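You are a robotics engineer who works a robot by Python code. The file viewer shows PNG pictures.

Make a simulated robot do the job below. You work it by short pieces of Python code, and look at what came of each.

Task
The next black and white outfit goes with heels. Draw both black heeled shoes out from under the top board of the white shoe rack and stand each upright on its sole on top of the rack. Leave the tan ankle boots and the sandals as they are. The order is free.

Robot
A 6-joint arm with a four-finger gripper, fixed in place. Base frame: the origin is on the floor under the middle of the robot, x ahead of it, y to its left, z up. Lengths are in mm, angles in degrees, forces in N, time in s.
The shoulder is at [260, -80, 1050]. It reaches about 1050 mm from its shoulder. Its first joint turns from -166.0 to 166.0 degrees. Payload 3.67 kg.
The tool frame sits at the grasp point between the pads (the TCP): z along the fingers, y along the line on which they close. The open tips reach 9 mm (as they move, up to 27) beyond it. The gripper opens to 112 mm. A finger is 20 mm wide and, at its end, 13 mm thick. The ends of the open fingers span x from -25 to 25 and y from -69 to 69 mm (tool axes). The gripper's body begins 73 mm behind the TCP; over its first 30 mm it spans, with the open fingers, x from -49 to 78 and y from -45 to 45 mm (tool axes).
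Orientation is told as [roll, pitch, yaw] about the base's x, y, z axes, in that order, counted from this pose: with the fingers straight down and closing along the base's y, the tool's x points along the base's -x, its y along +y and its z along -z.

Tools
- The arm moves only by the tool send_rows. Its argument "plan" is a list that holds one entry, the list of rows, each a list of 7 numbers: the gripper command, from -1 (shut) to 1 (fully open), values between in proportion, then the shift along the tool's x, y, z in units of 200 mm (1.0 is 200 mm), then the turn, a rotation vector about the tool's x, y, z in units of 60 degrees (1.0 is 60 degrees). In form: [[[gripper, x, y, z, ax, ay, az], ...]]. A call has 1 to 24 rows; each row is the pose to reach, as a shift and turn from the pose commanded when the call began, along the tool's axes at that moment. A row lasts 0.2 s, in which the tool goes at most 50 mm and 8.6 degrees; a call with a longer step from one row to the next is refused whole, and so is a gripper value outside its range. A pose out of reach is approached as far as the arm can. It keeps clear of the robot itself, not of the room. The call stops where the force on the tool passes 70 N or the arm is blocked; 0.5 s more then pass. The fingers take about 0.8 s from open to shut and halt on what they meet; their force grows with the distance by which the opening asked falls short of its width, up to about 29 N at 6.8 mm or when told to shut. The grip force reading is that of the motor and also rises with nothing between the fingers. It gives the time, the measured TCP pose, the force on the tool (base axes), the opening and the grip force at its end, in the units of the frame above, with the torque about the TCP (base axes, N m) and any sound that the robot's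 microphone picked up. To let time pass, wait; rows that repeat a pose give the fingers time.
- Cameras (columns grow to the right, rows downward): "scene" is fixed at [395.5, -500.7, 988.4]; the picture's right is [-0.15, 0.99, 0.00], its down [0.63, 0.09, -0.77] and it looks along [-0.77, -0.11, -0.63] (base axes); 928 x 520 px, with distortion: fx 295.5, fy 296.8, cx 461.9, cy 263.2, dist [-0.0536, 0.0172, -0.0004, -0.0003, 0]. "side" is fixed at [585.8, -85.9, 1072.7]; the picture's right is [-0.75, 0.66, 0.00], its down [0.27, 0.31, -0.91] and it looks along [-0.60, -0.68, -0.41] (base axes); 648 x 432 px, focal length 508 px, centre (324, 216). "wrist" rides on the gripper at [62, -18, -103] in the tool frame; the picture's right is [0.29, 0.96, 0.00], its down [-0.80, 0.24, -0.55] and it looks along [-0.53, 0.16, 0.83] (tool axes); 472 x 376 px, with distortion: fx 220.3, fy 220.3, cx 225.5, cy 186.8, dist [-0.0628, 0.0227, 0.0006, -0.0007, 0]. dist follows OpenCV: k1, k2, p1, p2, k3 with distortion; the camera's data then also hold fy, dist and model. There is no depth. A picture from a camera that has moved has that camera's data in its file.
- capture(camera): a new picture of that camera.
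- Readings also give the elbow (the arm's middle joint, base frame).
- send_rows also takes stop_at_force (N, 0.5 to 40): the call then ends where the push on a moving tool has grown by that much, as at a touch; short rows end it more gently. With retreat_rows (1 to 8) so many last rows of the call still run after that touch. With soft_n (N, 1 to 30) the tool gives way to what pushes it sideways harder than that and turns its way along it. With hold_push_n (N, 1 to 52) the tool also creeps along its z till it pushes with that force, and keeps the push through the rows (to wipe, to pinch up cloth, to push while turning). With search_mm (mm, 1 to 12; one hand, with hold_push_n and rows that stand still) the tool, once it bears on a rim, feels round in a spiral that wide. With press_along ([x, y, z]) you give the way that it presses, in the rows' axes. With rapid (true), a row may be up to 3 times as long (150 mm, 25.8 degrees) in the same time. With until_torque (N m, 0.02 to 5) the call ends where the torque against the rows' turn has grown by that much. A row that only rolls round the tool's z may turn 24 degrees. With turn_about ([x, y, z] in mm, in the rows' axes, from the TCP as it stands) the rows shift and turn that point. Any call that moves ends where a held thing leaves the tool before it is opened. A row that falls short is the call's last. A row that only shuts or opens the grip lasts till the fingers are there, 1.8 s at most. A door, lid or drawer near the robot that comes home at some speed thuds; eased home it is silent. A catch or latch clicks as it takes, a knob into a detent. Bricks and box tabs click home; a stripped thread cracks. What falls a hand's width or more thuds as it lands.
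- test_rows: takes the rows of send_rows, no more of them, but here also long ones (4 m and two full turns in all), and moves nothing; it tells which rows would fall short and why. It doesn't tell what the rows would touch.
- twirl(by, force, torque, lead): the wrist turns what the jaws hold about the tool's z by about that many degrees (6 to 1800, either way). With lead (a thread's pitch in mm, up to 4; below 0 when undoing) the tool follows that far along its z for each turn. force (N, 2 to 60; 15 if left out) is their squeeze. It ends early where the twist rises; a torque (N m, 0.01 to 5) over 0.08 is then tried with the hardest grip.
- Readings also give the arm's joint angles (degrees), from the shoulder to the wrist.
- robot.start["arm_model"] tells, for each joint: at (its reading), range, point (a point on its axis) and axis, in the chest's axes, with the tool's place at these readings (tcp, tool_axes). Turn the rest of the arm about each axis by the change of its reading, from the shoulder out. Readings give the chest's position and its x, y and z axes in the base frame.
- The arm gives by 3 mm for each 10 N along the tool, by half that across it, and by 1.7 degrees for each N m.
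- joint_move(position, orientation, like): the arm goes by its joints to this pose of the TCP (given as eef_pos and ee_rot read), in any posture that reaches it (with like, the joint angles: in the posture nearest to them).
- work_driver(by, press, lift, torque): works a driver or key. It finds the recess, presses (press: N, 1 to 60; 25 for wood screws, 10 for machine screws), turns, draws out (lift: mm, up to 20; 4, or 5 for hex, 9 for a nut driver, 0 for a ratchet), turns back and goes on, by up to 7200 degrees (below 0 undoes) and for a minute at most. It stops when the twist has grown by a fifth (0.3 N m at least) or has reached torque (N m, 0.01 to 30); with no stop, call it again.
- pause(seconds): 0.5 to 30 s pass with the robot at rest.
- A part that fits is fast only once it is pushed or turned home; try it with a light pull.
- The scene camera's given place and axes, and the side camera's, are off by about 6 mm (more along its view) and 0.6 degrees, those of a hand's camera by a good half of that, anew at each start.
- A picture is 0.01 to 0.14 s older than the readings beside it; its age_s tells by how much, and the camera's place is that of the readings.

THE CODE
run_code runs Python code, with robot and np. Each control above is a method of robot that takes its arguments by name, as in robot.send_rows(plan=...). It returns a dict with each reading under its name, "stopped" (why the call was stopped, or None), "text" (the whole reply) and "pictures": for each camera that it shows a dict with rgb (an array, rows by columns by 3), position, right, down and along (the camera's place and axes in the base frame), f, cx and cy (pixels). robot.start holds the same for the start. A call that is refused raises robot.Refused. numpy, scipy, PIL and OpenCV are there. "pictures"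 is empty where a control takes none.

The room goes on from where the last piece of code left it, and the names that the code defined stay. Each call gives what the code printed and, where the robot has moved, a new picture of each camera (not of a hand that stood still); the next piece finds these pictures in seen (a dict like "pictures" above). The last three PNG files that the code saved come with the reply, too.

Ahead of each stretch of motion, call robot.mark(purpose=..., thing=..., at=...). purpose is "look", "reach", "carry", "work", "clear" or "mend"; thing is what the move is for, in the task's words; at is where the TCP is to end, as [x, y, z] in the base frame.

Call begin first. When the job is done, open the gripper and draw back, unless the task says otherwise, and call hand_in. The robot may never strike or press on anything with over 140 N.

Request:
begin()

```text
The code runs in /workdir/runs/start0.
clock: 0.0
eef_pos: [-318.5, -439.4, 874.2]
ee_rot: [0.1, 0.2, 0.0]
force: [-0.2, 0.4, 0.0]
torque: [-0.02, -0.01, -0.02]
opening: 112.0
grip_force: 0.0
joint angles: [142.4, 49.1, 0.0, 76.4, 0.0, 54.4, -142.4]
elbow: [-17.6, -289.9, 1296.1]
chest position: [260.2, -1.9, 1048.9]
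chest axes: [[1.0, -0.0002, -0.0003], [0.0002, 1.0, 0.0015], [0.0003, -0.0015, 1.0]]
at 0 s; pictures: scene, wrist, side
```

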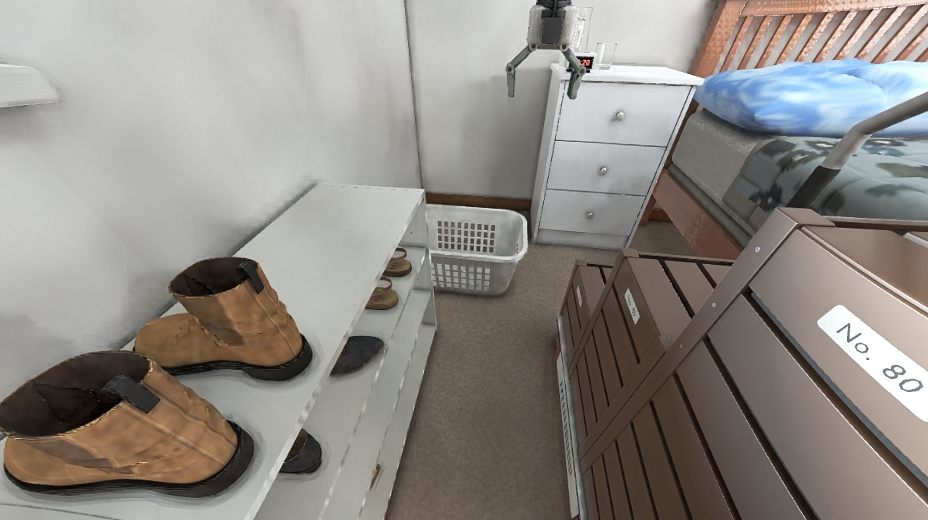

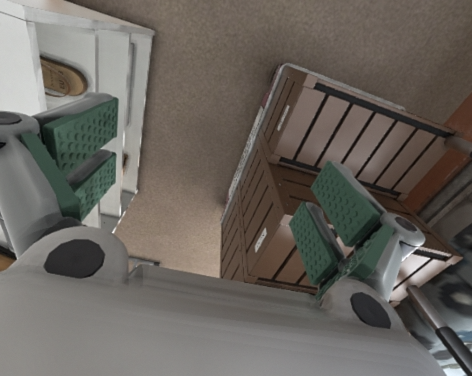

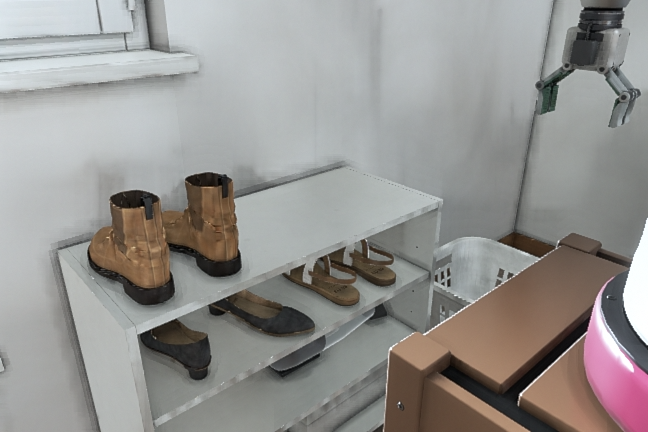

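```python
import numpy as np, cv2
from PIL import Image
s=robot.start
print(s.keys())
for k,v in s.items():
    if k not in('pictures','text'): print(k,v)
for n,p in s['pictures'].items():
    print(n,{k:(v if k!='rgb' else v.shape) for k,v in p.items()})
P0=s['pictures']
def crop(p,x0,y0,x1,y1,k,name,grid=0):
    im=Image.fromarray(p['rgb'][y0:y1,x0:x1]).resize(((x1-x0)*k,(y1-y0)*k),Image.BICUBIC)
    im.save(name)
crop(P0['side'],40,150,460,432,3,'a.png')
crop(P0['scene'],0,160,480,520,3,'b.png')
```

```text
dict_keys(['stopped', 'text', 'clock', 'eef_pos', 'ee_rot', 'force', 'torque', 'opening', 'grip_force', 'joint angles', 'elbow', 'chest position', 'chest axes', 'pictures', 'arm_model'])
stopped None
clock 0.0
eef_pos [-318.5, -439.4, 874.2]
ee_rot [0.1, 0.2, 0.0]
force [-0.2, 0.4, 0.0]
torque [-0.02, -0.01, -0.02]
opening 112.0
grip_force 0.0
joint angles [142.4, 49.1, 0.0, 76.4, 0.0, 54.4, -142.4]
elbow [-17.6, -289.9, 1296.1]
chest position [260.2, -1.9, 1048.9]
chest axes [[1.0, -0.0002, -0.0003], [0.0002, 1.0, 0.0015], [0.0003, -0.0015, 1.0]]
arm_model {'at': [142.41, 49.1, 0.0, 76.44, -0.01, 54.42, -142.38], 'range': [[-164.0, 164.0], [-84.0, 118.0], [0.0, 0.0], [2.0, 147.0], [-164.0, 164.0], [-115.0, 115.0], [-172.0, 172.0]], 'point': [[-0.3, -78.6, -149.0], [-0.4, -78.4, 1.0], [-76.6, -136.9, 84.3], [-275.2, -289.5, 248.6], [-371.2, -363.5, 211.3], [-578.1, -436.0, 62.7], [-578.1, -436.1, -7.3]], 'axis': [[0.0003, -0.0015, -1.0], [0.61, -0.7924, 0.0014], [0.0, 0.0, 0.0], [0.61, -0.7924, 0.0014], [-0.6446, -0.4973, -0.5807], [0.6101, -0.7923, 0.0013], [-0.0003, -0.0019, -1.0]], 'slides': [False, False, False, False, False, False, False], 'tcp': [-578.1, -436.4, -173.8], 'tool_axes': [[-1.0, 0.0004, 0.0003], [0.0004, 1.0, -0.0019], [-0.0003, -0.0019, -1.0]]}
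scene {'position': array([ 395.5, -500.7,  988.4]), 'right': array([-0.1466,  0.9892,  0.    ]), 'down': array([ 0.6266,  0.0929, -0.7738]), 'along': array([-0.7655, -0.1135, -0.6334]), 'f': 295.5, 'cx': 461.9, 'cy': 263.2, 'fy': 296.8, 'dist': array([-0.0536,  0.0172, -0.0004, -0.0003,  0.    ]), 'model': 'radial', 'age_s': 0.035, 'rgb': (520, 928, 3)}
wrist {'position': array([-377. , -457.4,  976.6]), 'right': array([-2.864e-01,  9.581e-01,  9.000e-04]), 'down': array([0.7968, 0.2377, 0.5555]), 'along': array([ 0.5321,  0.1598, -0.8315]), 'f': 220.3, 'cx': 225.5, 'cy': 186.8, 'fy': 220.3, 'dist': array([-0.0628,  0.0227,  0.0006, -0.0007,  0.    ]), 'model': 'radial', 'age_s': 0.036, 'rgb': (376, 472, 3)}
side {'position': array([ 585.8,  -85.9, 1072.7]), 'right': array([-0.7506,  0.6607,  0.    ]), 'down': array([ 0.2726,  0.3096, -0.911 ]), 'along': array([-0.6019, -0.6838, -0.4125]), 'f': 508.3, 'cx': 324.0, 'cy': 216.0, 'age_s': 0.039, 'rgb': (432, 648, 3)}
at 0 s; pictures: a.png, b.png
```

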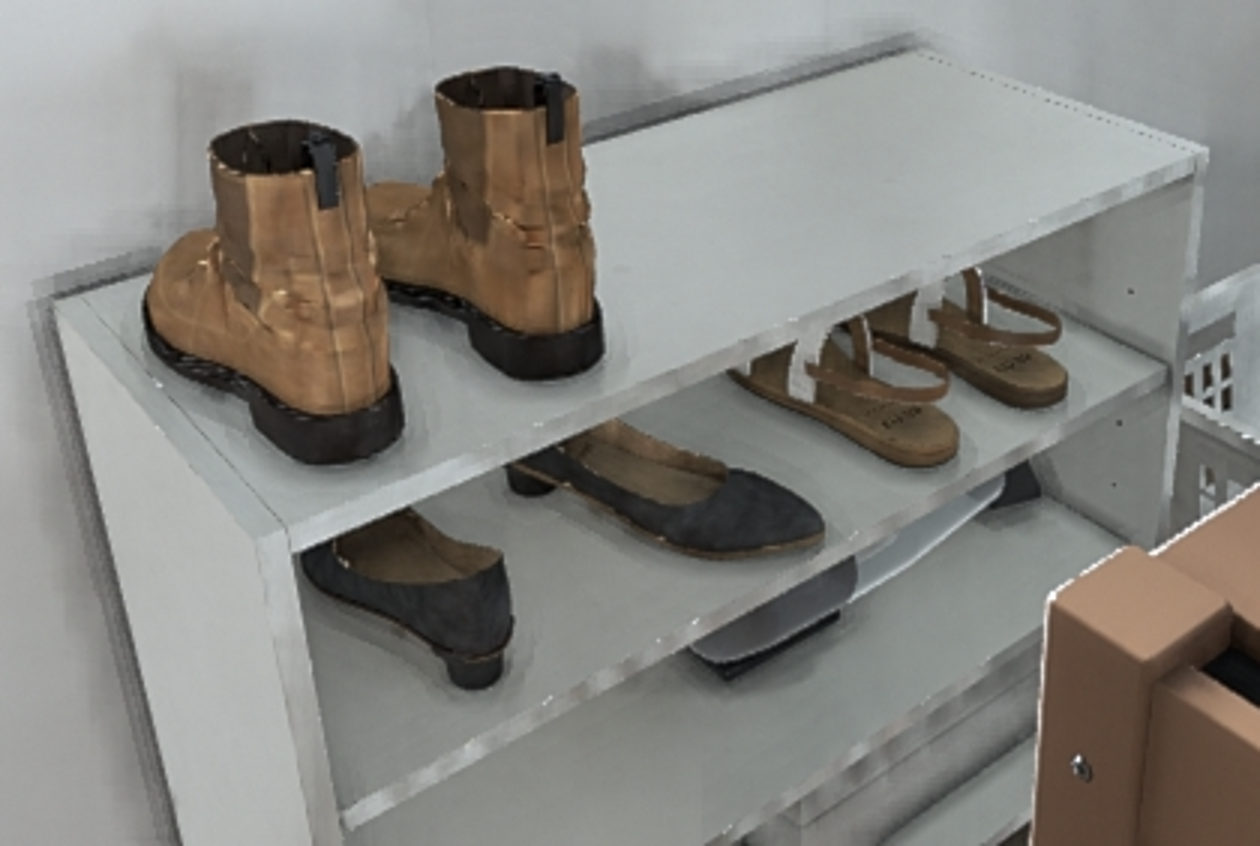

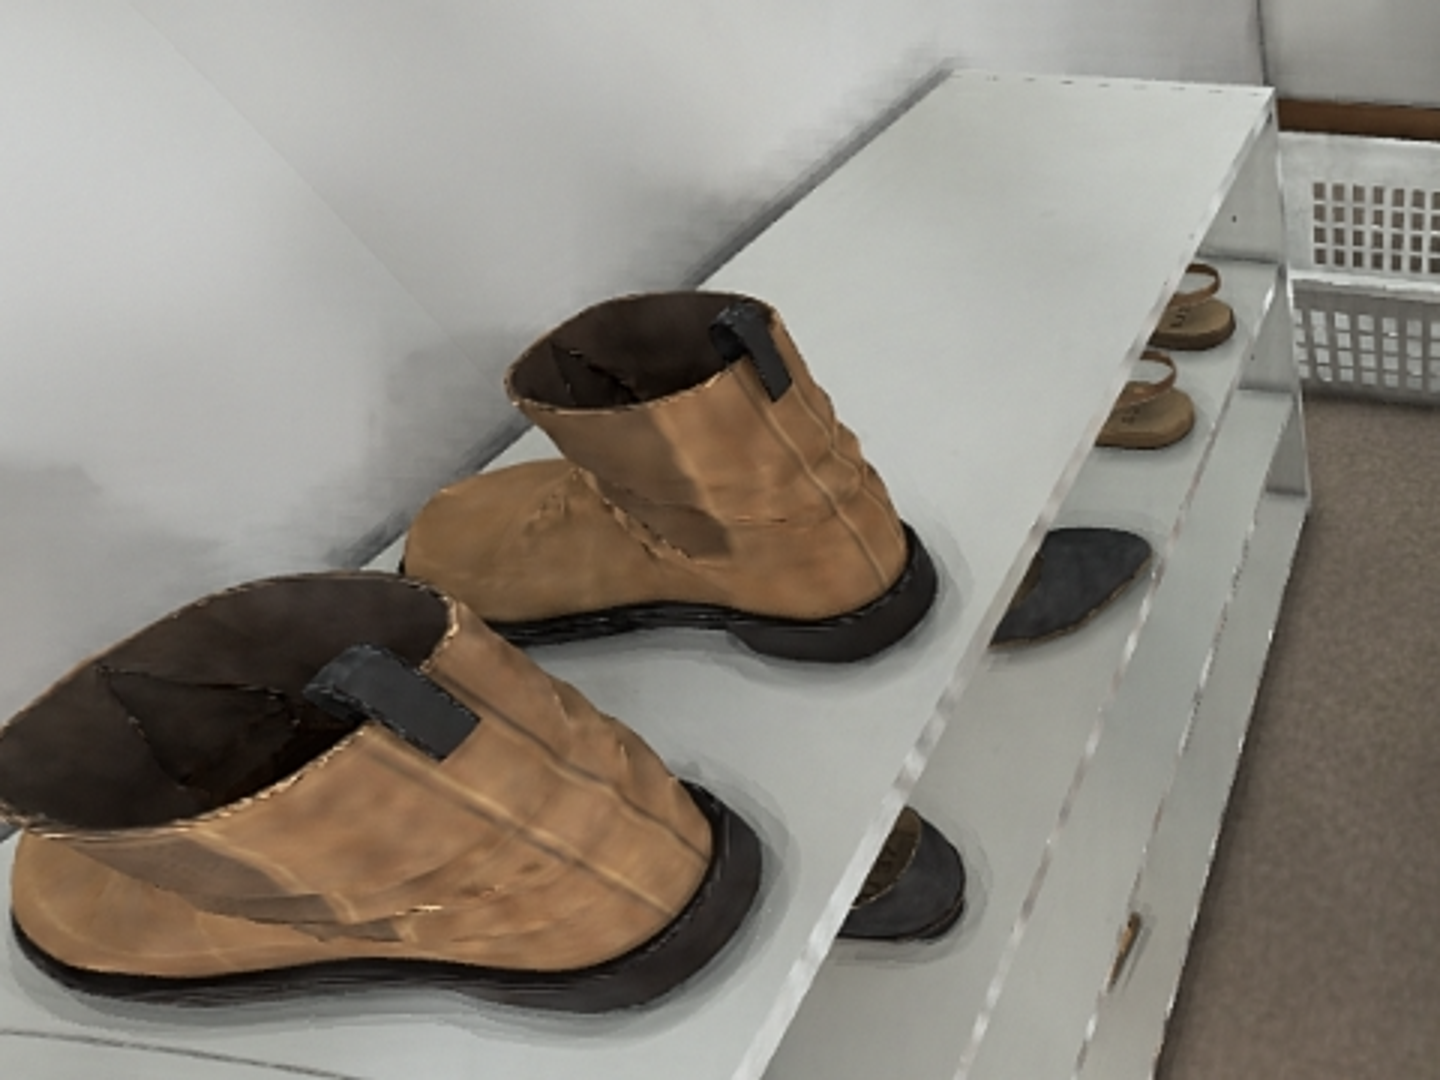

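```python
def Kd(p):
    K=np.array([[p['f'],0,p['cx']],[0,p.get('fy',p['f']),p['cy']],[0,0,1.]])
    return K,np.array(p.get('dist',np.zeros(5)),float)
def Rc(p): return np.array([p['right'],p['down'],p['along']],float)
def ray(p,uv):
    K,d=Kd(p)
    q=cv2.undistortPointsIter(np.array([[uv]],float),K,d,None,None,(3,100,1e-9))[0,0]
    v=Rc(p).T@np.array([q[0],q[1],1.]); return np.array(p['position'],float),v/np.linalg.norm(v)
def proj(p,X):
    X=np.atleast_2d(np.array(X,float)); K,d=Kd(p)
    c=(X-np.array(p['position']))@Rc(p).T
    return cv2.projectPoints(c,np.zeros(3),np.zeros(3),K,d)[0][:,0]
def tri(*obs):
    A=np.zeros((3,3));b=np.zeros(3);R=[]
    for p,uv in obs:
        o,v=ray(p,uv);M=np.eye(3)-np.outer(v,v);A+=M;b+=M@o;R.append((o,M))
    X=np.linalg.solve(A,b); return X.round(1),[round(float(np.linalg.norm(M@(X-o))),1) for o,M in R]
def onz(p,uv,z):
    o,v=ray(p,uv);return (o+v*(z-o[2])/v[2]).round(1)
def onp(p,uv,ax,val):
    o,v=ray(p,uv);return (o+v*(val-o[ax])/v[ax]).round(1)
A=lambda u,v:(40+(u+.5)/3-.5,150+(v+.5)/3-.5)
B=lambda u,v:((u+.5)/3-.5,160+(v+.5)/3-.5)
sd,sc=P0['side'],P0['scene']
print('back far',tri((sd,A(920,48)),(sc,B(950,70))))
print('front far',tri((sd,A(1208,150)),(sc,B(1273,89))))
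print('shelf far front',tri((sd,A(1168,366)),(sc,B(1277,263))))
print('toe B',tri((sd,A(824,530)),(sc,B(1152,550))))
print('sandal1 heel',tri((sd,A(950,445)),(sc,B(1192,415))))
print('sandal2 heel',tri((sd,A(1062,385)),(sc,B(1233,322))))
print('tab boot2',tri((sd,A(556,140)),(sc,B(783,392))))
print('tab boot1',tri((sd,A(328,207)),(sc,B(460,740))))
crop(sd,120,270,330,400,7,'a.png')
crop(sc,260,320,420,500,7,'b.png')
crop(P0['wrist'],0,0,240,280,4,'c.png')
```

```text
back far (array([ -334.1, -1036.9,   628.7]), [3.6, 3.6])
front far (array([-327.6, -712.6,  631.5]), [4.1, 4.1])
shelf far front (array([-319.8, -722.8,  440.3]), [4.6, 4.6])
toe B (array([  46.3, -724.2,  454.1]), [3.1, 3.1])
sandal1 heel (array([ -80. , -733.6,  461.6]), [3.0, 3.0])
sandal2 heel (array([-196.2, -731.2,  465.6]), [2.1, 2.1])
tab boot2 (array([ 212.3, -743.4,  772.2]), [1.6, 1.6])
tab boot1 (array([ 334.4, -749.2,  767.6]), [1.9, 1.9])
at 0 s; pictures: a.png, b.png, c.png
```

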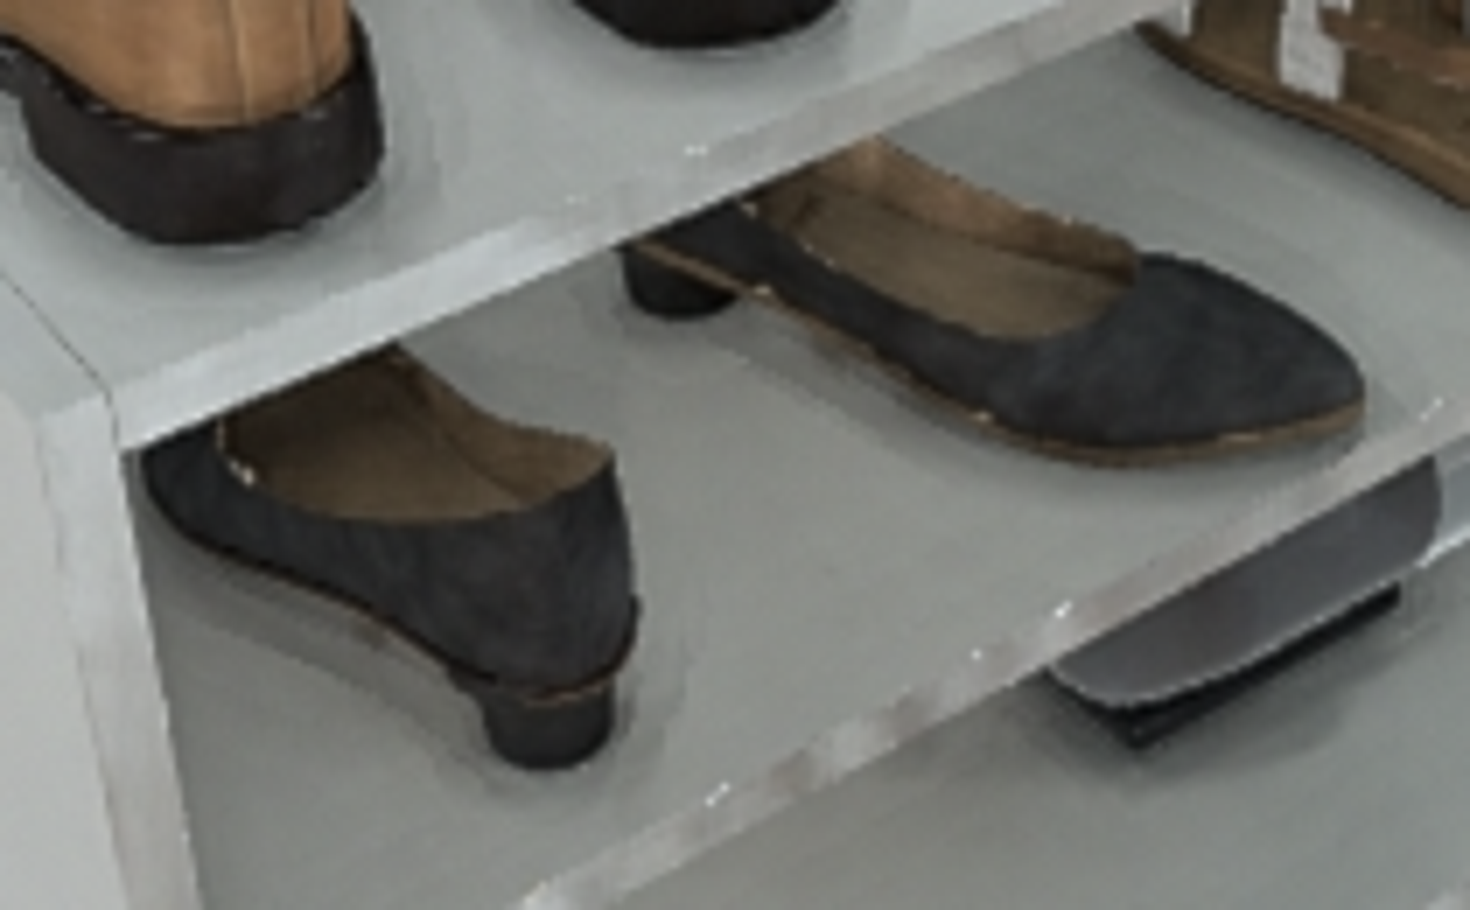

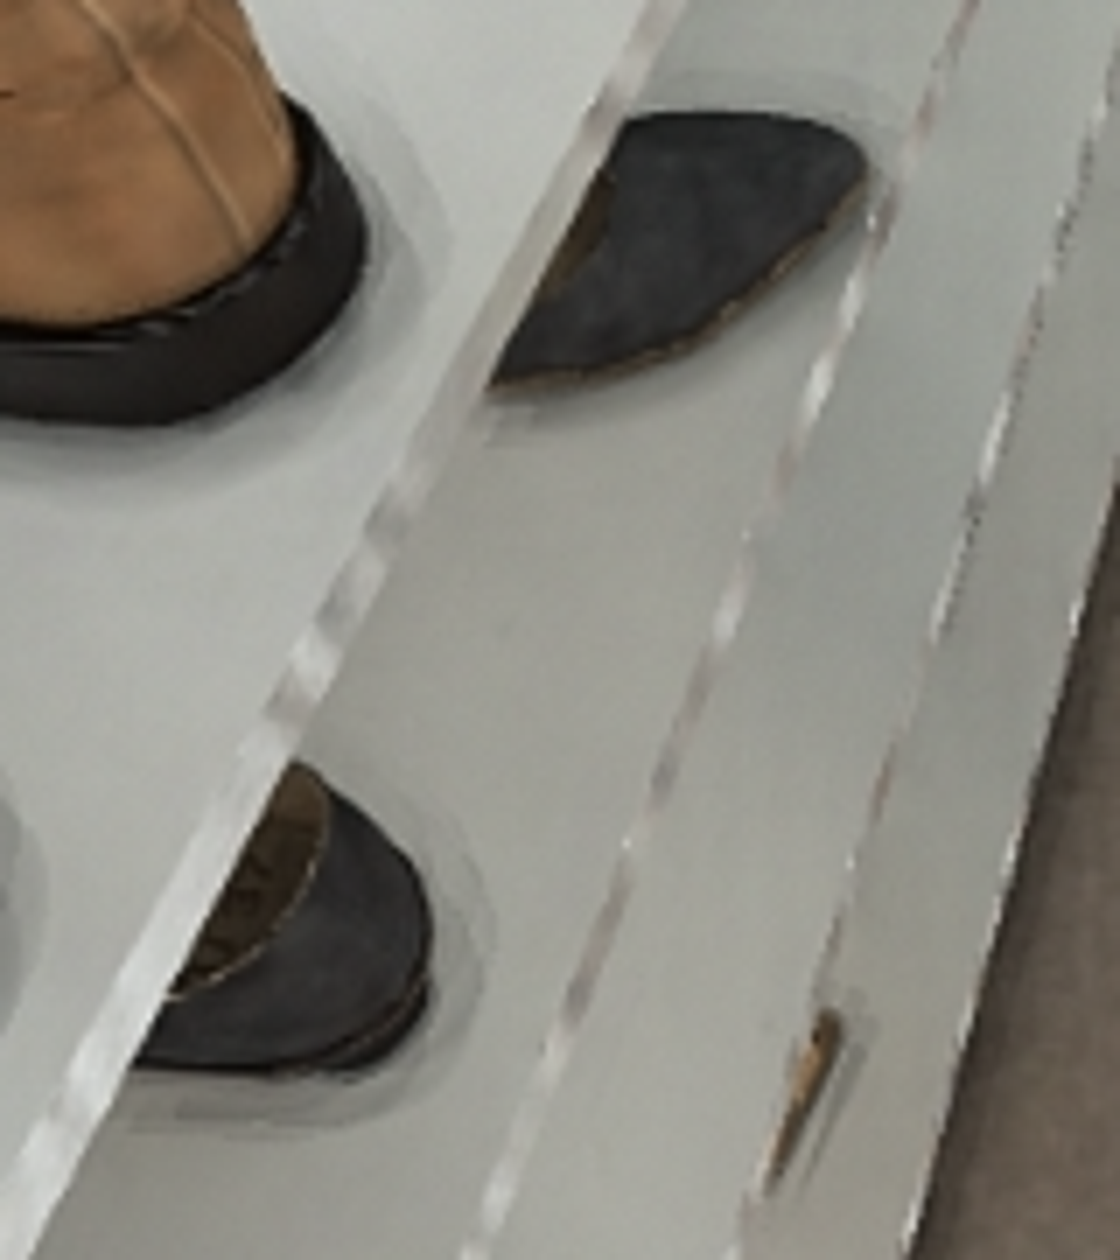

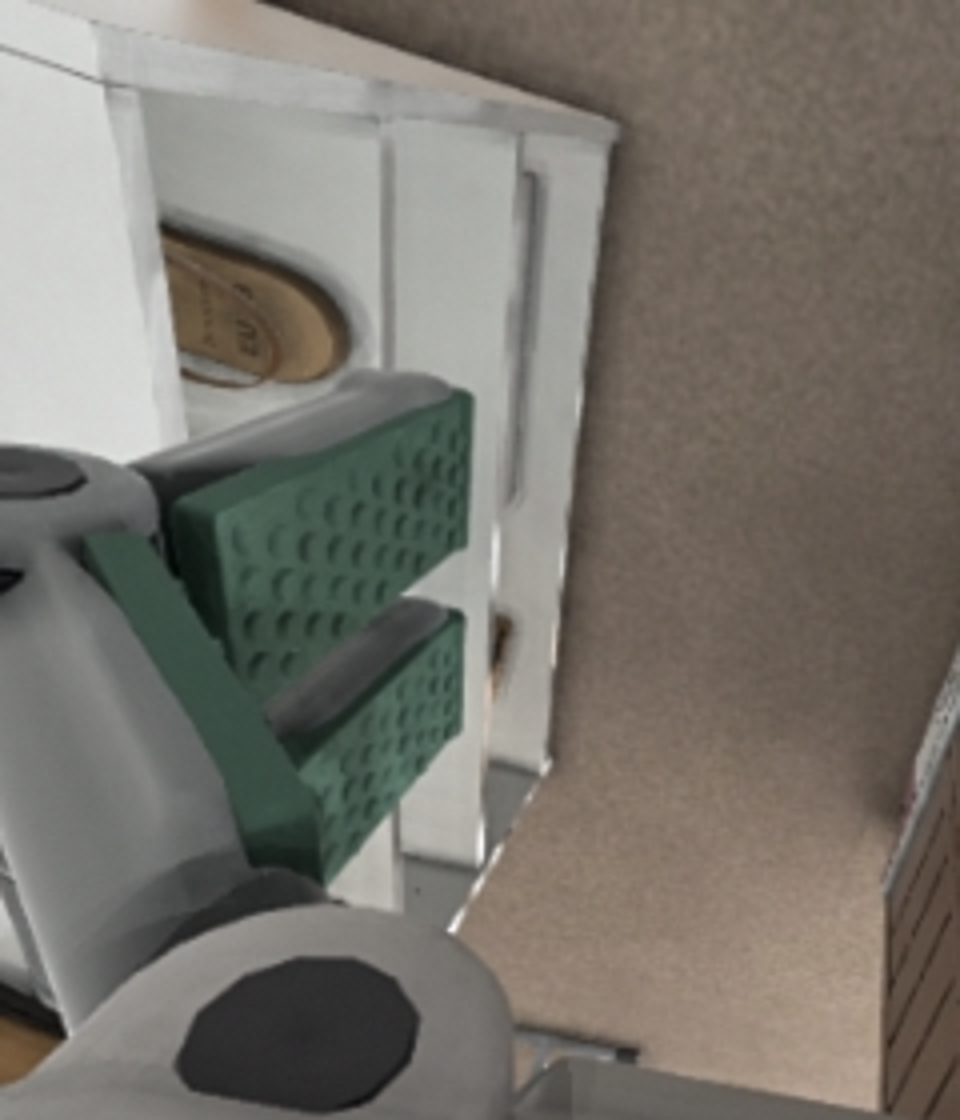

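```python
A7=lambda u,v:(120+(u+.5)/7-.5,270+(v+.5)/7-.5)
B7=lambda u,v:(260+(u+.5)/7-.5,320+(v+.5)/7-.5)
C4=lambda u,v:((u+.5)/4-.5,(v+.5)/4-.5)
wr=P0['wrist']
print('toeB tip sole',tri((sd,A7(1362,405)),(sc,B7(866,178))))
print('heelA rim back',tri((sd,A7(592,482)),(sc,B7(312,868))))
print('heelA sole back',tri((sd,A7(605,682)),(sc,B7(428,975))))
print('throat B',tri((sd,A7(1120,295)),(sc,B7(600,232))))
print('top corner far',tri((sd,A(1208,150)),(sc,B(1273,89)),(wr,C4(95,25))))
print('shelf far',tri((sd,A(1168,366)),(sc,B(1277,263)),(wr,C4(380,120))))
for z in (440,445,450):
    print(z,'heelA bottom',onz(sd,A7(548,745),z),'heelB bottom',onz(sd,A7(680,298),z),'shelf edge',onz(sd,A7(525,900),z),onz(sd,A7(1440,405),z),onz(sc,B7(490,1200),z),onz(sc,B7(955,20),z))
print('top', [onz(sd,A(*q),630) for q in [(55,300),(262,540),(287,528),(920,48),(1208,150)]])
print('top sc',[onz(sc,B(*q),630) for q in [(950,70),(1273,89),(735,1079),(900,770)]])
print('boot heels',[onz(sd,A(*q),630) for q in [(320,462),(403,432),(540,379),(605,355),(470,335)]], [onz(sc,B(*q),630) for q in [(830,661),(937,580),(600,1012),(762,870)]])
print('crate', tri((sd,(419,333)),(sc,(822,212))),tri((sd,(575,235)),(sc,(780,208))))
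print('pads',)
Rt=np.diag([-1,1,-1.]);t0=np.array(s['eef_pos'])
for uv in [C4(470,393),C4(467,545),C4(215,515),C4(462,610),C4(460,733),C4(325,885)]:
    print(Rt.T@(onp(wr,uv,1,t0[1]-56)-t0))
crop(sd,510,0,648,140,7,'a.png')
crop(sc,490,0,610,110,8,'b.png')
crop(sc,520,80,928,520,3,'c.png')
```

```text
toeB tip sole (array([  48.1, -724.3,  451.4]), [1.9, 1.9])
heelA rim back (array([ 274.3, -749.1,  524.8]), [0.1, 0.1])
heelA sole back (array([ 278.3, -741.4,  471. ]), [2.4, 2.4])
throat B (array([  91.5, -783.3,  476.6]), [0.6, 0.6])
top corner far (array([-342.8, -718.8,  623.7]), [5.3, 4.7, 2.3])
shelf far (array([-325.4, -724.4,  435.9]), [5.1, 4.8, 2.5])
440 heelA bottom [ 287.4 -764.8  440. ] heelB bottom [ 161.8 -913.2  440. ] shelf edge [ 317.7 -720.4  440. ] [  23.5 -720.7  440. ] [ 307.7 -719.4  440. ] [ -26.6 -720.8  440. ]
445 heelA bottom [ 289.7 -759.4  445. ] heelB bottom [ 165.1 -906.7  445. ] shelf edge [ 319.8 -715.4  445. ] [  28.  -715.7  445. ] [ 308.5 -717.4  445. ] [ -22.8 -718.8  445. ]
450 heelA bottom [ 292.1 -754.1  450. ] heelB bottom [ 168.5 -900.1  450. ] shelf edge [ 322.  -710.4  450. ] [  32.4 -710.7  450. ] [ 309.3 -715.4  450. ] [ -18.9 -716.8  450. ]
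top [array([  406.9, -1030.6,   630. ]), array([ 406.2, -711.4,  630. ]), array([ 393.6, -712.6,  630. ]), array([ -323.4, -1027.4,   630. ]), array([-321.5, -709.6,  630. ])]
top sc [array([ -339.7, -1039.9,   630. ]), array([-340. , -715.7,  630. ]), array([ 371.7, -713. ,  630. ]), array([ 275. , -714.2,  630. ])]
boot heels [array([ 358.5, -755.3,  630. ]), array([ 314. , -753.1,  630. ]), array([ 232. , -752.3,  630. ]), array([ 190.2, -750.9,  630. ]), array([ 237., -823.,  630.])] [array([ 237.1, -770.8,  630. ]), array([ 191.2, -745.5,  630. ]), array([ 363.3, -769.6,  630. ]), array([ 316.8, -745. ,  630. ])]
crate (array([ 260.7, -306.2,  858.7]), [63.4, 63.4]) (array([ 127.7, -250.3,  862.6]), [2.3, 2.3])
pads
[ 27.1 -56.   -6.4]
[  9.4 -56.   -5.8]
[ 28.  -56.  -47.3]
[  1.3 -56.   -6.7]
[-17.1 -56.   -6.4]
[-13.9 -56.  -39.1]
at 0 s; pictures: a.png, b.png, c.png
```

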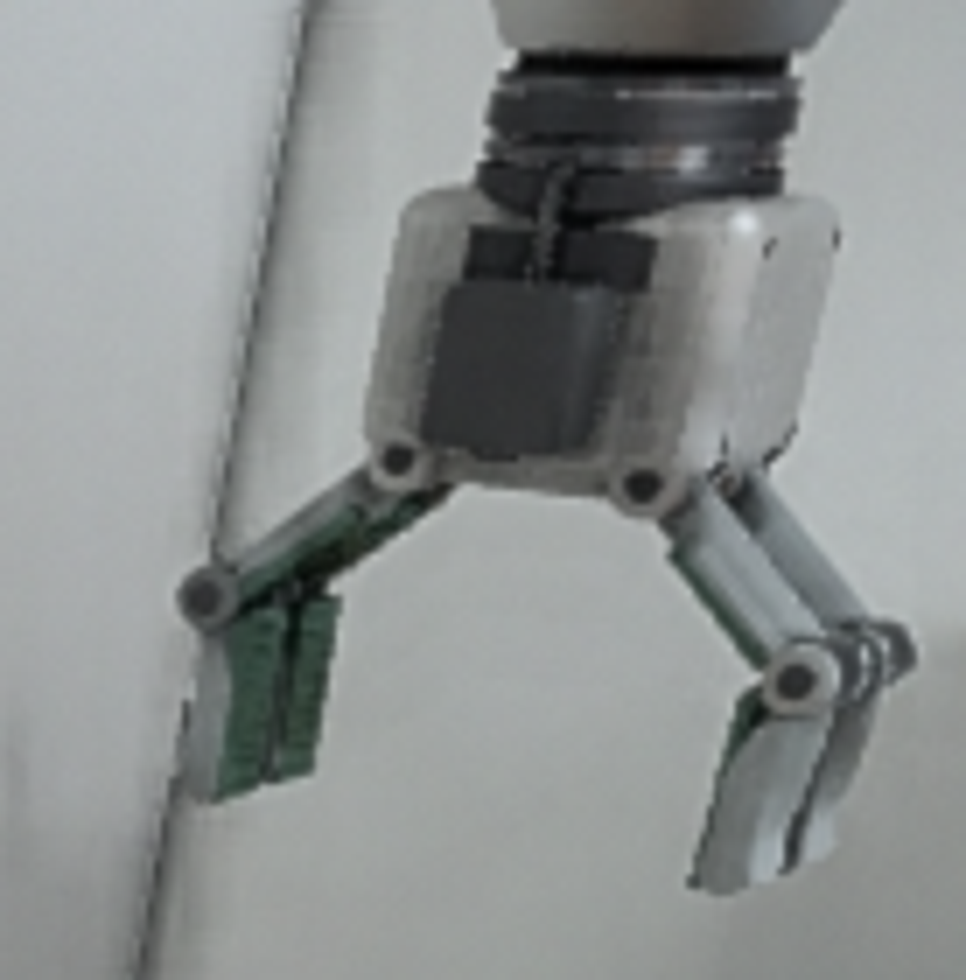

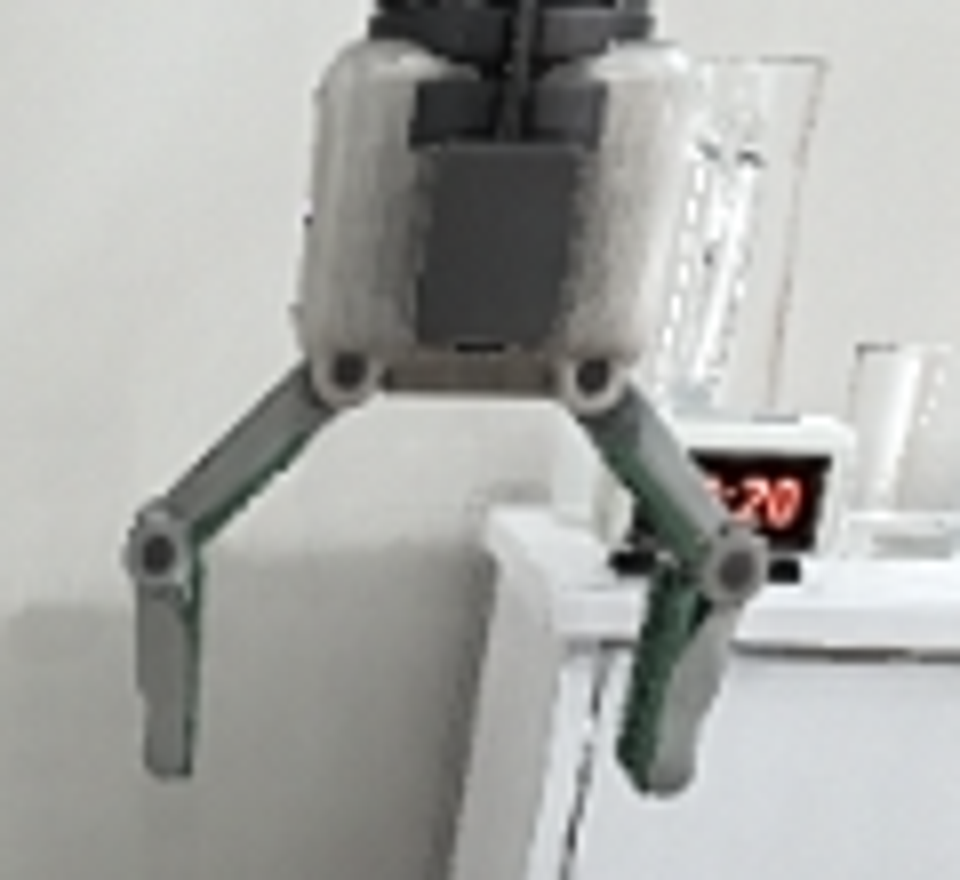

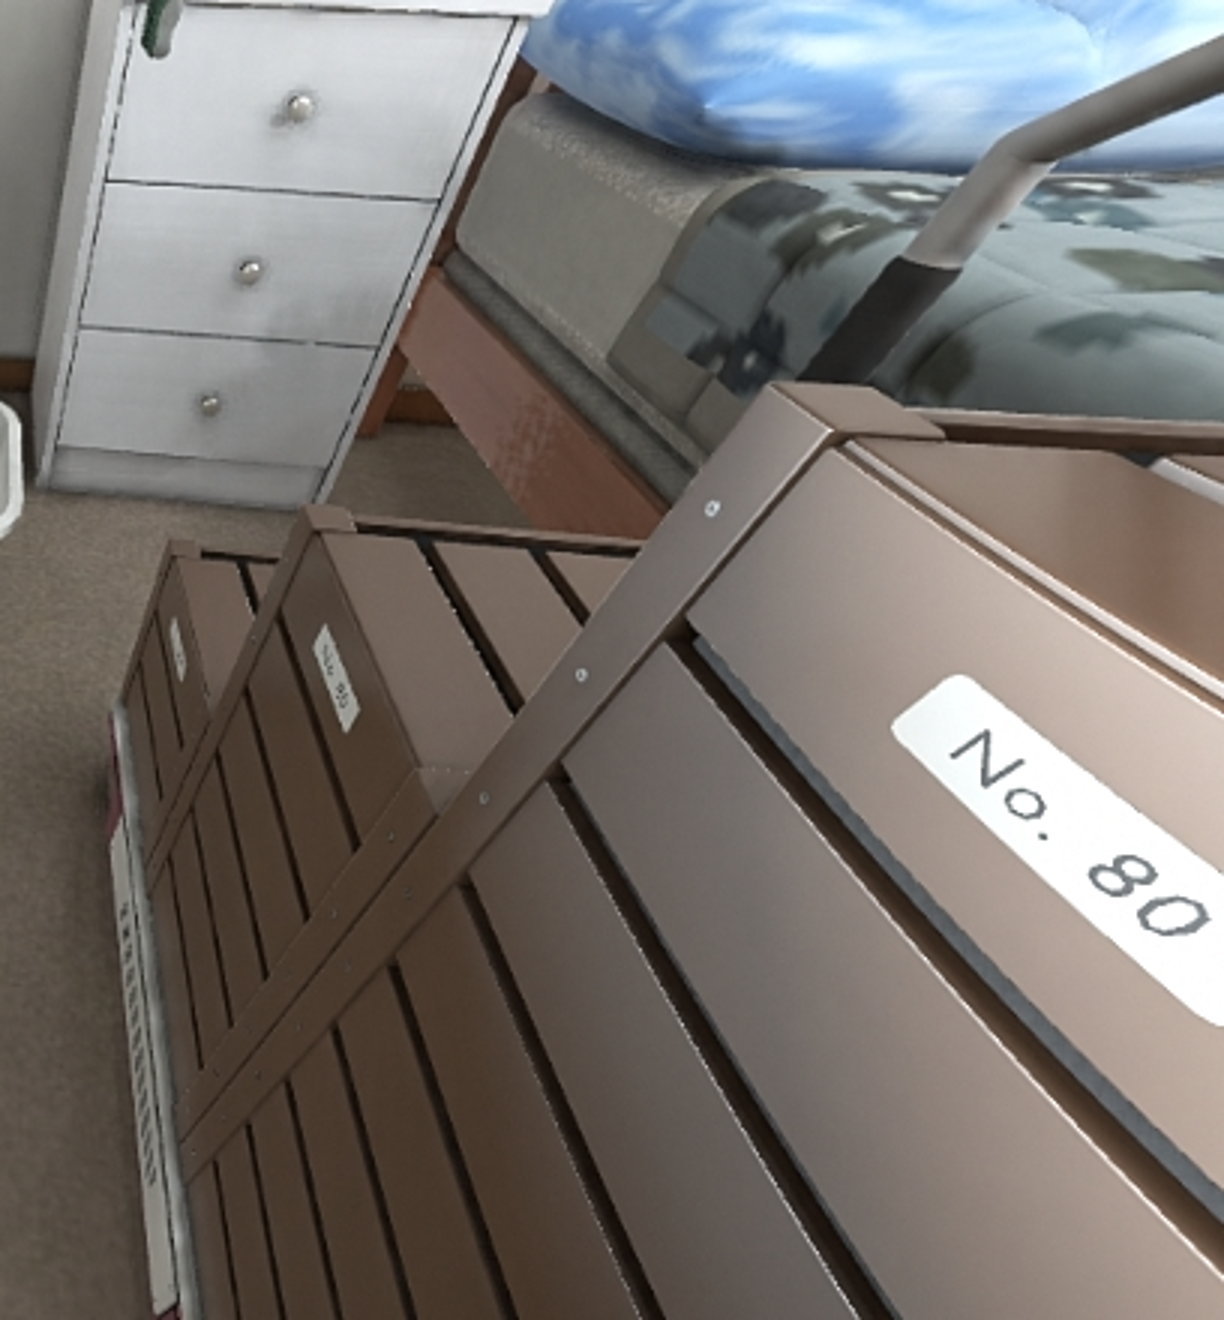

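```python
from scipy.spatial.transform import Rotation as Rot, Slerp
from scipy.optimize import least_squares
am=s['arm_model']; Cp=np.array(s['chest position']); Ca=np.array(s['chest axes']).T
q0=np.array(am['at']); PT=np.array(am['point']); AX=np.array(am['axis']); RG=np.array(am['range'])
def fk(q,pts=False):
    R=np.eye(3);t=np.zeros(3);out=[]
    for i in range(7):
        out.append(Ca@(R@PT[i]+t)+Cp)
        if i==2: continue
        Ri=Rot.from_rotvec(AX[i]/np.linalg.norm(AX[i])*np.radians(q[i]-q0[i])).as_matrix()
        t=R@(PT[i]-Ri@PT[i])+t;R=R@Ri
    p=Ca@(R@np.array(am['tcp'])+t)+Cp;Rr=Ca@R@np.array(am['tool_axes']).T
    return (p,Rr,np.array(out)) if pts else (p,Rr)
def ik(p,R,qi):
    idx=[0,1,3,4,5,6]
    def f(x):
        q=np.zeros(7);q[idx]=x;pp,RR=fk(q)
        return np.r_[pp-p,300*Rot.from_matrix(RR@R.T).as_rotvec()]
    r=least_squares(f,np.array(qi,float)[idx],method='lm');q=np.zeros(7);q[idx]=r.x
    return q,np.linalg.norm(r.fun)
R00=np.diag([-1,1,-1.])
def Rof(rpy): return Rot.from_euler('xyz',rpy,degrees=True).as_matrix()@R00
def rpy(R): return Rot.from_matrix(R@R00.T).as_euler('xyz',degrees=True)
def Rht(h,t,roll=0):
    h,t=np.radians([h,t]);z=np.array([np.cos(h)*np.cos(t),np.sin(h)*np.cos(t),-np.sin(t)])
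    x=np.array([np.cos(h)*np.sin(t),np.sin(h)*np.sin(t),np.cos(t)])
    return np.c_[x,np.cross(z,x),z]@Rot.from_euler('z',roll,degrees=True).as_matrix()
np.set_printoptions(suppress=True,precision=1,linewidth=160)
print(fk(q0)[0],rpy(fk(q0)[1]))
for nm,p,h,t in [('B',(92,-797,475),-59,20),('Bpre',(20,-680,500),-59,20),('Bout',(-40,-570,500),-55,20),('Btop',(-120,-810,662),-75,20),('A',(295,-800,497),-75,6),('Aout',(180,-570,510),-45,6),('Atop',(30,-820,685),-75,6)]:
    for roll,qi in [(0,[110,90,0,60,-60,-70,-120]),(0,[110,90,0,60,60,-70,120]),(0,[110,90,0,60,120,70,0]),(0,[110,90,0,60,-120,70,0]),(180,[110,90,0,60,0,-70,0])]:
        q,e=ik(np.array(p,float),Rht(h,t,roll),qi);print(nm,roll,q,round(e,1),fk(q,1)[2][[3,5]].ravel())
S8=lambda u,v:(490+(u+.5)/8-.5,(v+.5)/8-.5)
S7=lambda u,v:(510+(u+.5)/7-.5,(v+.5)/7-.5)
for nm,a,b in [('baseL',(349,370),(398,459)),('baseR',(594,374),(643,487)),('kneeL',(158,550),(204,598)),('kneeR',(738,570),(795,682)),('tipR',(660,797),(715,893)),('tipL',(170,777),(205,802)),('box bl',(418,340),(422,445)),('box tl',(425,150),(450,287))]:
    X,e=tri((sc,S8(*a)),(sd,S7(*b)));print(nm,Rt.T@(X-t0),e,Rt.T@(onp(sc,S8(*a),0,t0[0]+27)-t0),Rt.T@(onp(sd,S7(*b),0,t0[0]+27)-t0))
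```

```text
[-318.  -437.9  874.6] [-0.  0. -0.]
B 0 [ 115.1  106.8    0.    57.   -62.4  -61.7 -164.8] 0.0 [  92.2 -437.3  889.   -22.4 -606.5  556. ]
B 0 [115.1 106.8   0.   57.  -62.4 -61.7 195.2] 0.0 [  92.2 -437.3  889.   -22.4 -606.5  556. ]
B 0 [119.4 109.9   0.   31.7 100.5  56.2  40.6] 0.0 [  70.7 -415.7  867.8  -22.5 -606.5  555.9]
B 0 [ 119.4  109.9    0.    31.7 -259.5   56.2   40.6] 0.0 [  70.7 -415.7  867.8  -22.5 -606.5  555.9]
B 180 [115.1 106.8   0.   57.  -62.4 -61.7  15.2] 0.0 [  92.2 -437.3  888.8  -22.5 -606.5  555.9]
Bpre 0 [ 128.4   98.1    0.    78.6  -70.6  -68.9 -176.7] 0.0 [   2.2 -404.6  950.3  -94.4 -489.5  581. ]
Bpre 0 [128.4  98.1   0.   78.6 -70.6 -68.9 183.3] 0.0 [   2.2 -404.6  950.3  -94.4 -489.5  581. ]
Bpre 0 [131.8 100.3   0.   55.   97.   64.7  26.2] 0.0 [ -13.4 -386.   934.5  -94.5 -489.5  580.9]
Bpre 0 [ 131.8  100.3    0.    55.  -263.    64.7   26.2] 0.0 [ -13.4 -386.   934.5  -94.5 -489.5  580.9]
Bpre 180 [128.5  98.1   0.   78.6 -70.6 -68.9   3.3] 0.0 [   2.2 -404.5  950.2  -94.5 -489.5  580.9]
Bout 0 [ 144.1   97.3    0.    82.4  -89.2  -70.  -179.7] 0.0 [ -77.  -323.7  956.5 -167.4 -388.   581. ]
Bout 0 [144.1  97.3   0.   82.4 -89.2 -70.  180.3] 0.0 [ -77.  -323.7  956.5 -167.4 -388.   581. ]
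Bout 0 [143.4  99.5   0.   58.4  83.6  70.9  23.4] 0.0 [ -70.7 -325.5  940.1 -167.5 -388.   580.9]
Bout 0 [ 143.4   99.5    0.    58.4 -276.4   70.9   23.4] 0.0 [ -70.7 -325.5  940.1 -167.5 -388.   580.9]
Bout 180 [144.1  97.3   0.   82.4 -89.3 -70.    0.3] 0.0 [ -77.  -323.7  956.3 -167.5 -388.   580.9]
Btop 0 [ 127.7   85.6    0.    69.8  -63.4  -56.8 -156.7] 0.0 [  -0.7 -417.2 1042.5 -177.5 -595.3  743. ]
Btop 0 [127.7  85.6   0.   69.8 -63.4 -56.8 203.3] 0.0 [  -0.7 -417.2 1042.5 -177.5 -595.3  743. ]
Btop 0 [131.2  88.    0.   46.1  98.6  52.2  49.1] 0.0 [ -20.3 -400.1 1024.9 -177.5 -595.4  742.9]
Btop 0 [ 131.2   88.     0.    46.1 -261.4   52.2   49.1] 0.0 [ -20.3 -400.1 1024.9 -177.5 -595.4  742.9]
Btop 180 [127.7  85.6   0.   69.8 -63.4 -56.8  23.3] 0.0 [  -0.7 -417.2 1042.4 -177.5 -595.3  742.9]
A 0 [  85.1  106.7    0.    66.9  -10.3  -77.7 -178.9] 0.0 [ 293.7 -473.5  889.7  234.2 -572.8  521.8]
A 0 [ 85.1 106.7   0.   66.9 -10.3 -77.7 181.1] 0.0 [ 293.7 -473.5  889.7  234.2 -572.8  521.8]
A 0 [100.2 107.3   0.   59.3 153.6  71.9   6. ] 0.0 [ 190.3 -467.   885.3  234.1 -572.8  521.7]
A 0 [ 100.2  107.3    0.    59.3 -206.4   71.9    6. ] 0.0 [ 190.3 -467.   885.3  234.1 -572.8  521.7]
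A 180 [ 85.1 106.7   0.   66.9 -10.3 -77.7   1.1] 0.0 [ 293.7 -473.5  889.6  234.1 -572.8  521.7]
Aout 0 [ 125.4  101.5    0.    94.7  -79.2  -86.9 -196. ] 0.0 [  23.5 -412.3  926.    13.7 -403.7  534.8]
Aout 0 [125.4 101.5   0.   94.7 -79.2 -86.9 164. ] 0.0 [  23.5 -412.3  926.    13.7 -403.7  534.8]
Aout 0 [128.3 103.5   0.   71.6  96.1  83.5   4.9] 0.0 [   9.9 -396.4  911.9   13.7 -403.7  534.7]
Aout 0 [ 128.3  103.5    0.    71.6 -263.9   83.5    4.9] 0.0 [   9.9 -396.4  911.9   13.7 -403.7  534.7]
Aout 180 [125.4 101.5   0.   94.7 -79.2 -86.9 -16. ] 0.0 [  23.5 -412.3  925.9   13.7 -403.7  534.7]
Atop 0 [ 114.5   83.2    0.    84.9  -40.9  -74.9 -172.2] 0.0 [  83.3 -467.8 1060.1  -30.8 -592.8  709.8]
Atop 0 [114.5  83.2   0.   84.9 -40.9 -74.9 187.8] 0.0 [  83.3 -467.8 1060.1  -30.8 -592.8  709.8]
Atop 0 [123.5  84.6   0.   67.4 125.6  66.4  22.5] 0.0 [  24.9 -435.6 1049.5  -30.9 -592.8  709.7]
Atop 0 [ 123.5   84.6    0.    67.4 -234.4   66.4   22.5] 0.0 [  24.9 -435.6 1049.5  -30.9 -592.8  709.7]
Atop 180 [114.5  83.2   0.   84.8 -40.9 -74.9   7.8] 0.0 [  83.3 -467.8 1060.   -30.9 -592.8  709.7]
baseL [-43.3 -28.1 -84. ] [3.1, 3.1] [-27.  -27.9 -86.4] [-27.  -34.7 -78.7]
baseR [-42.8  26.9 -83.9] [3.4, 3.4] [-27.   28.3 -86.7] [-27.   21.5 -78.4]
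kneeL [-44.3 -68.2 -47.4] [3.5, 3.5] [-27.  -69.  -49.2] [-27.  -76.2 -40.9]
kneeR [-42.8  67.3 -46.9] [3.4, 3.4] [-27.   69.7 -48.7] [-27.   62.4 -40.7]
tipR [-39.4  60.3   2.1] [3.2, 3.2] [-27.   62.    0.9] [-27.   56.3   8.3]
tipL [-40.1 -60.8   2.1] [3.4, 3.4] [-27.  -61.2   0.8] [-27.  -66.8   8.7]
box bl [-62.6 -14.7 -90.4] [3.3, 3.3] [-27.  -12.9 -92.4] [-27.  -29.7 -82.4]
box tl [ -56.7  -18.  -123.6] [3.2, 3.2] [ -27.   -16.8 -127.3] [ -27.   -30.3 -117.7]
at 0 s; pictures: none, as the robot has not moved
```

```python
Cc=lambda u,v:(520+(u+.5)/3-.5,80+(v+.5)/3-.5)
print('crates',[onp(sc,Cc(*q),1,-252) for q in [(772,383),(305,505),(170,541),(120,700),(165,1310)]])
print(tri((sc,Cc(170,541)),(wr,(286,65))),tri((sc,Cc(305,505)),(wr,(268,163))))
print('tall crate',onz(sd,(419,333),862),onz(sd,(390,350),862),onz(sd,(575,235),862))
ZS,ZT,YF=441,627,-713
BOX={'top':([-335,-1035,ZT-18],[408,YF,ZT]),'sideL':([390,-1035,0],[408,YF,ZT]),'sideR':([-340,-1035,0],[-312,YF,ZT]),'shelf':([-335,-1035,0],[408,-719,ZS]),
 'crate1':([120,-262,0],[450,100,868]),'crate2':([-180,-262,0],[120,100,600]),'crate3':([-480,-262,0],[-180,100,330]),
 'boot1':([300,-1020,ZT],[400,-735,815]),'boot2':([175,-1020,ZT],[275,-735,815]),'wall':([-2000,-1200,0],[2000,-1045,2000])}
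def bdist(P,b):
    lo,hi=np.array(b[0]),np.array(b[1]);d=np.maximum(lo-P,P-hi)
    return np.linalg.norm(np.maximum(d,0),axis=1)+np.minimum(d.max(1),0)
def boxpts(x,y,z,n=5):
    return np.array(np.meshgrid(np.linspace(*x,n),np.linspace(*y,n),np.linspace(*z,n))).reshape(3,-1).T
def handpts(op=112):
    h=op/2; tip=9+18*min(1,np.sqrt(max(0,(112-op)/112))*1.1)
    L=[boxpts((-35,35),(-45,45),(-150,-73),7),boxpts((-49,-35),(-20,20),(-135,-80)),boxpts((35,80),(-42,10),(-130,-85),7)]
    for sg in(1,-1):
        L+=[boxpts((-25,25),(sg*h,sg*(h+13)),(tip-45,tip)),boxpts((-27,27),(sg*h,sg*(h+21)),(tip-58,tip-42),3)]
    a=np.linspace(0,2*np.pi,16,endpoint=False)
    for z,r in[(-155,38),(-170,38),(-185,42),(-200,45),(-220,48),(-240,50)]: L.append(np.c_[r*np.cos(a),r*np.sin(a),0*a+z])
    return np.vstack(L)
def clear(q,op=112,extra=None):
    p,R,J=fk(q,1);H=handpts(op)@R.T+p
    arm=np.vstack([np.linspace(J[1],J[3],10)[3:],np.linspace(J[3],J[4],4),np.linspace(J[4],J[5],8)])
    hd={k:bdist(H,b).min() for k,b in BOX.items()};ad={k:bdist(arm,b).min()-65 for k,b in BOX.items()}
    k=min(hd,key=hd.get);k2=min(ad,key=ad.get);o=f'hand {k} {hd[k]:.0f} | arm {k2} {ad[k2]:.0f}'
    if extra is not None:
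        E=extra@R.T+p;ed={k:bdist(E,b).min() for k,b in BOX.items()};k3=min(ed,key=ed.get);o+=f' | shoe {k3} {ed[k3]:.0f}'
    return o
p1=np.array([-45,-570,525.]);R1=Rht(-59,20)
q1,e=ik(p1,R1,[130,100,0,55,97,65,26]);print(q1,e,rpy(R1))
for u in np.linspace(0,1,13):
    q=q0+(q1-q0)*u;p,R=fk(q);print(round(u,2),p,R[:,2].round(2),clear(q))
```

```text
crates [array([ 125.6, -252. ,  864.6]), array([-120.2, -252. ,  640.1]), array([-363.8, -252. ,  416.3]), array([-363.9, -252. ,  169.1]), array([ 210.1, -252. ,   79.3])]
(array([-372.8, -279.4,  404.9]), [30.2, 30.2]) (array([-187.7, -266.1,  581. ]), [47.4, 47.4])
tall crate [ 355.7 -251.5  862. ] [ 383.2 -252.6  862. ] [ 131.7 -249.1  862. ]
[144.2  95.3   0.   65.4  87.7  69.6  20.5] 4.830934138086387e-13 [  0.  70. 121.]
0.0 [-318.  -437.9  874.6] [-0. -0. -1.] hand crate2 308 | arm crate1 199
0.08 [-290.9 -447.   829.1] [ 0.1 -0.  -1. ] hand crate2 265 | arm crate1 191
0.17 [-262.3 -456.9  787.5] [ 0.2 -0.1 -1. ] hand crate2 225 | arm crate1 183
0.25 [-233.2 -467.6  749.6] [ 0.3 -0.1 -0.9] hand crate2 207 | arm crate1 174
0.33 [-204.2 -479.1  715.3] [ 0.4 -0.2 -0.9] hand top 198 | arm crate1 166
0.42 [-176.1 -491.3  684.3] [ 0.5 -0.3 -0.8] hand crate2 184 | arm crate1 156
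0.5 [-149.6 -503.8  656.4] [ 0.6 -0.3 -0.8] hand crate2 155 | arm crate1 147
0.58 [-125.1 -516.6  631.1] [ 0.6 -0.4 -0.7] hand top 147 | arm crate1 138
0.67 [-103.1 -529.2  607.8] [ 0.6 -0.5 -0.6] hand top 121 | arm crate1 128
0.75 [ -84.  -541.3  586. ] [ 0.6 -0.6 -0.5] hand top 107 | arm crate1 119
0.83 [ -67.9 -552.5  565.3] [ 0.6 -0.7 -0.5] hand top 104 | arm crate2 90
0.92 [ -54.9 -562.2  545.2] [ 0.5 -0.7 -0.4] hand crate2 91 | arm crate2 67
1.0 [ -45. -570.  525.] [ 0.5 -0.8 -0.3] hand crate2 85 | arm crate2 53
at 0 s; pictures: none, as the robot has not moved
```

```python
BOX['crate2']=([-125,-258,0],[120,100,645]);BOX['crate3']=([-370,-258,0],[-125,100,420])
p1=np.array([-33,-590,520.]);R1=Rht(-59,20)
q1,e=ik(p1,R1,q1);print(q1,clear(q1))
robot.mark(purpose='reach',thing='black heeled shoe (toe to the front)',at=p1.tolist())
r=robot.joint_move(position=p1.tolist(),orientation=rpy(R1).tolist(),like=q1.tolist())
print(r['text'])
```

```text
[141.9  96.2   0.   64.   89.6  68.8  21.1] hand top 100 | arm crate1 76
clock: 3.5
eef_pos: [-33.6, -589.9, 518.2]
ee_rot: [0.4, 70.1, 121.7]
force: [0.1, 0.2, -0.5]
torque: [-0.02, -0.01, -0.01]
opening: 112.0
grip_force: 0.1
joint angles: [141.9, 96.2, 0.0, 63.8, 89.6, 69.0, 21.1]
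elbow: [-69.5, -337.3, 967.0]
chest position: [260.2, -1.9, 1048.9]
chest axes: [[1.0, 0.0, -0.0004], [0.0, 1.0, 0.0017], [0.0004, -0.0017, 1.0]]
at 4 s; pictures: scene, wrist, side
```

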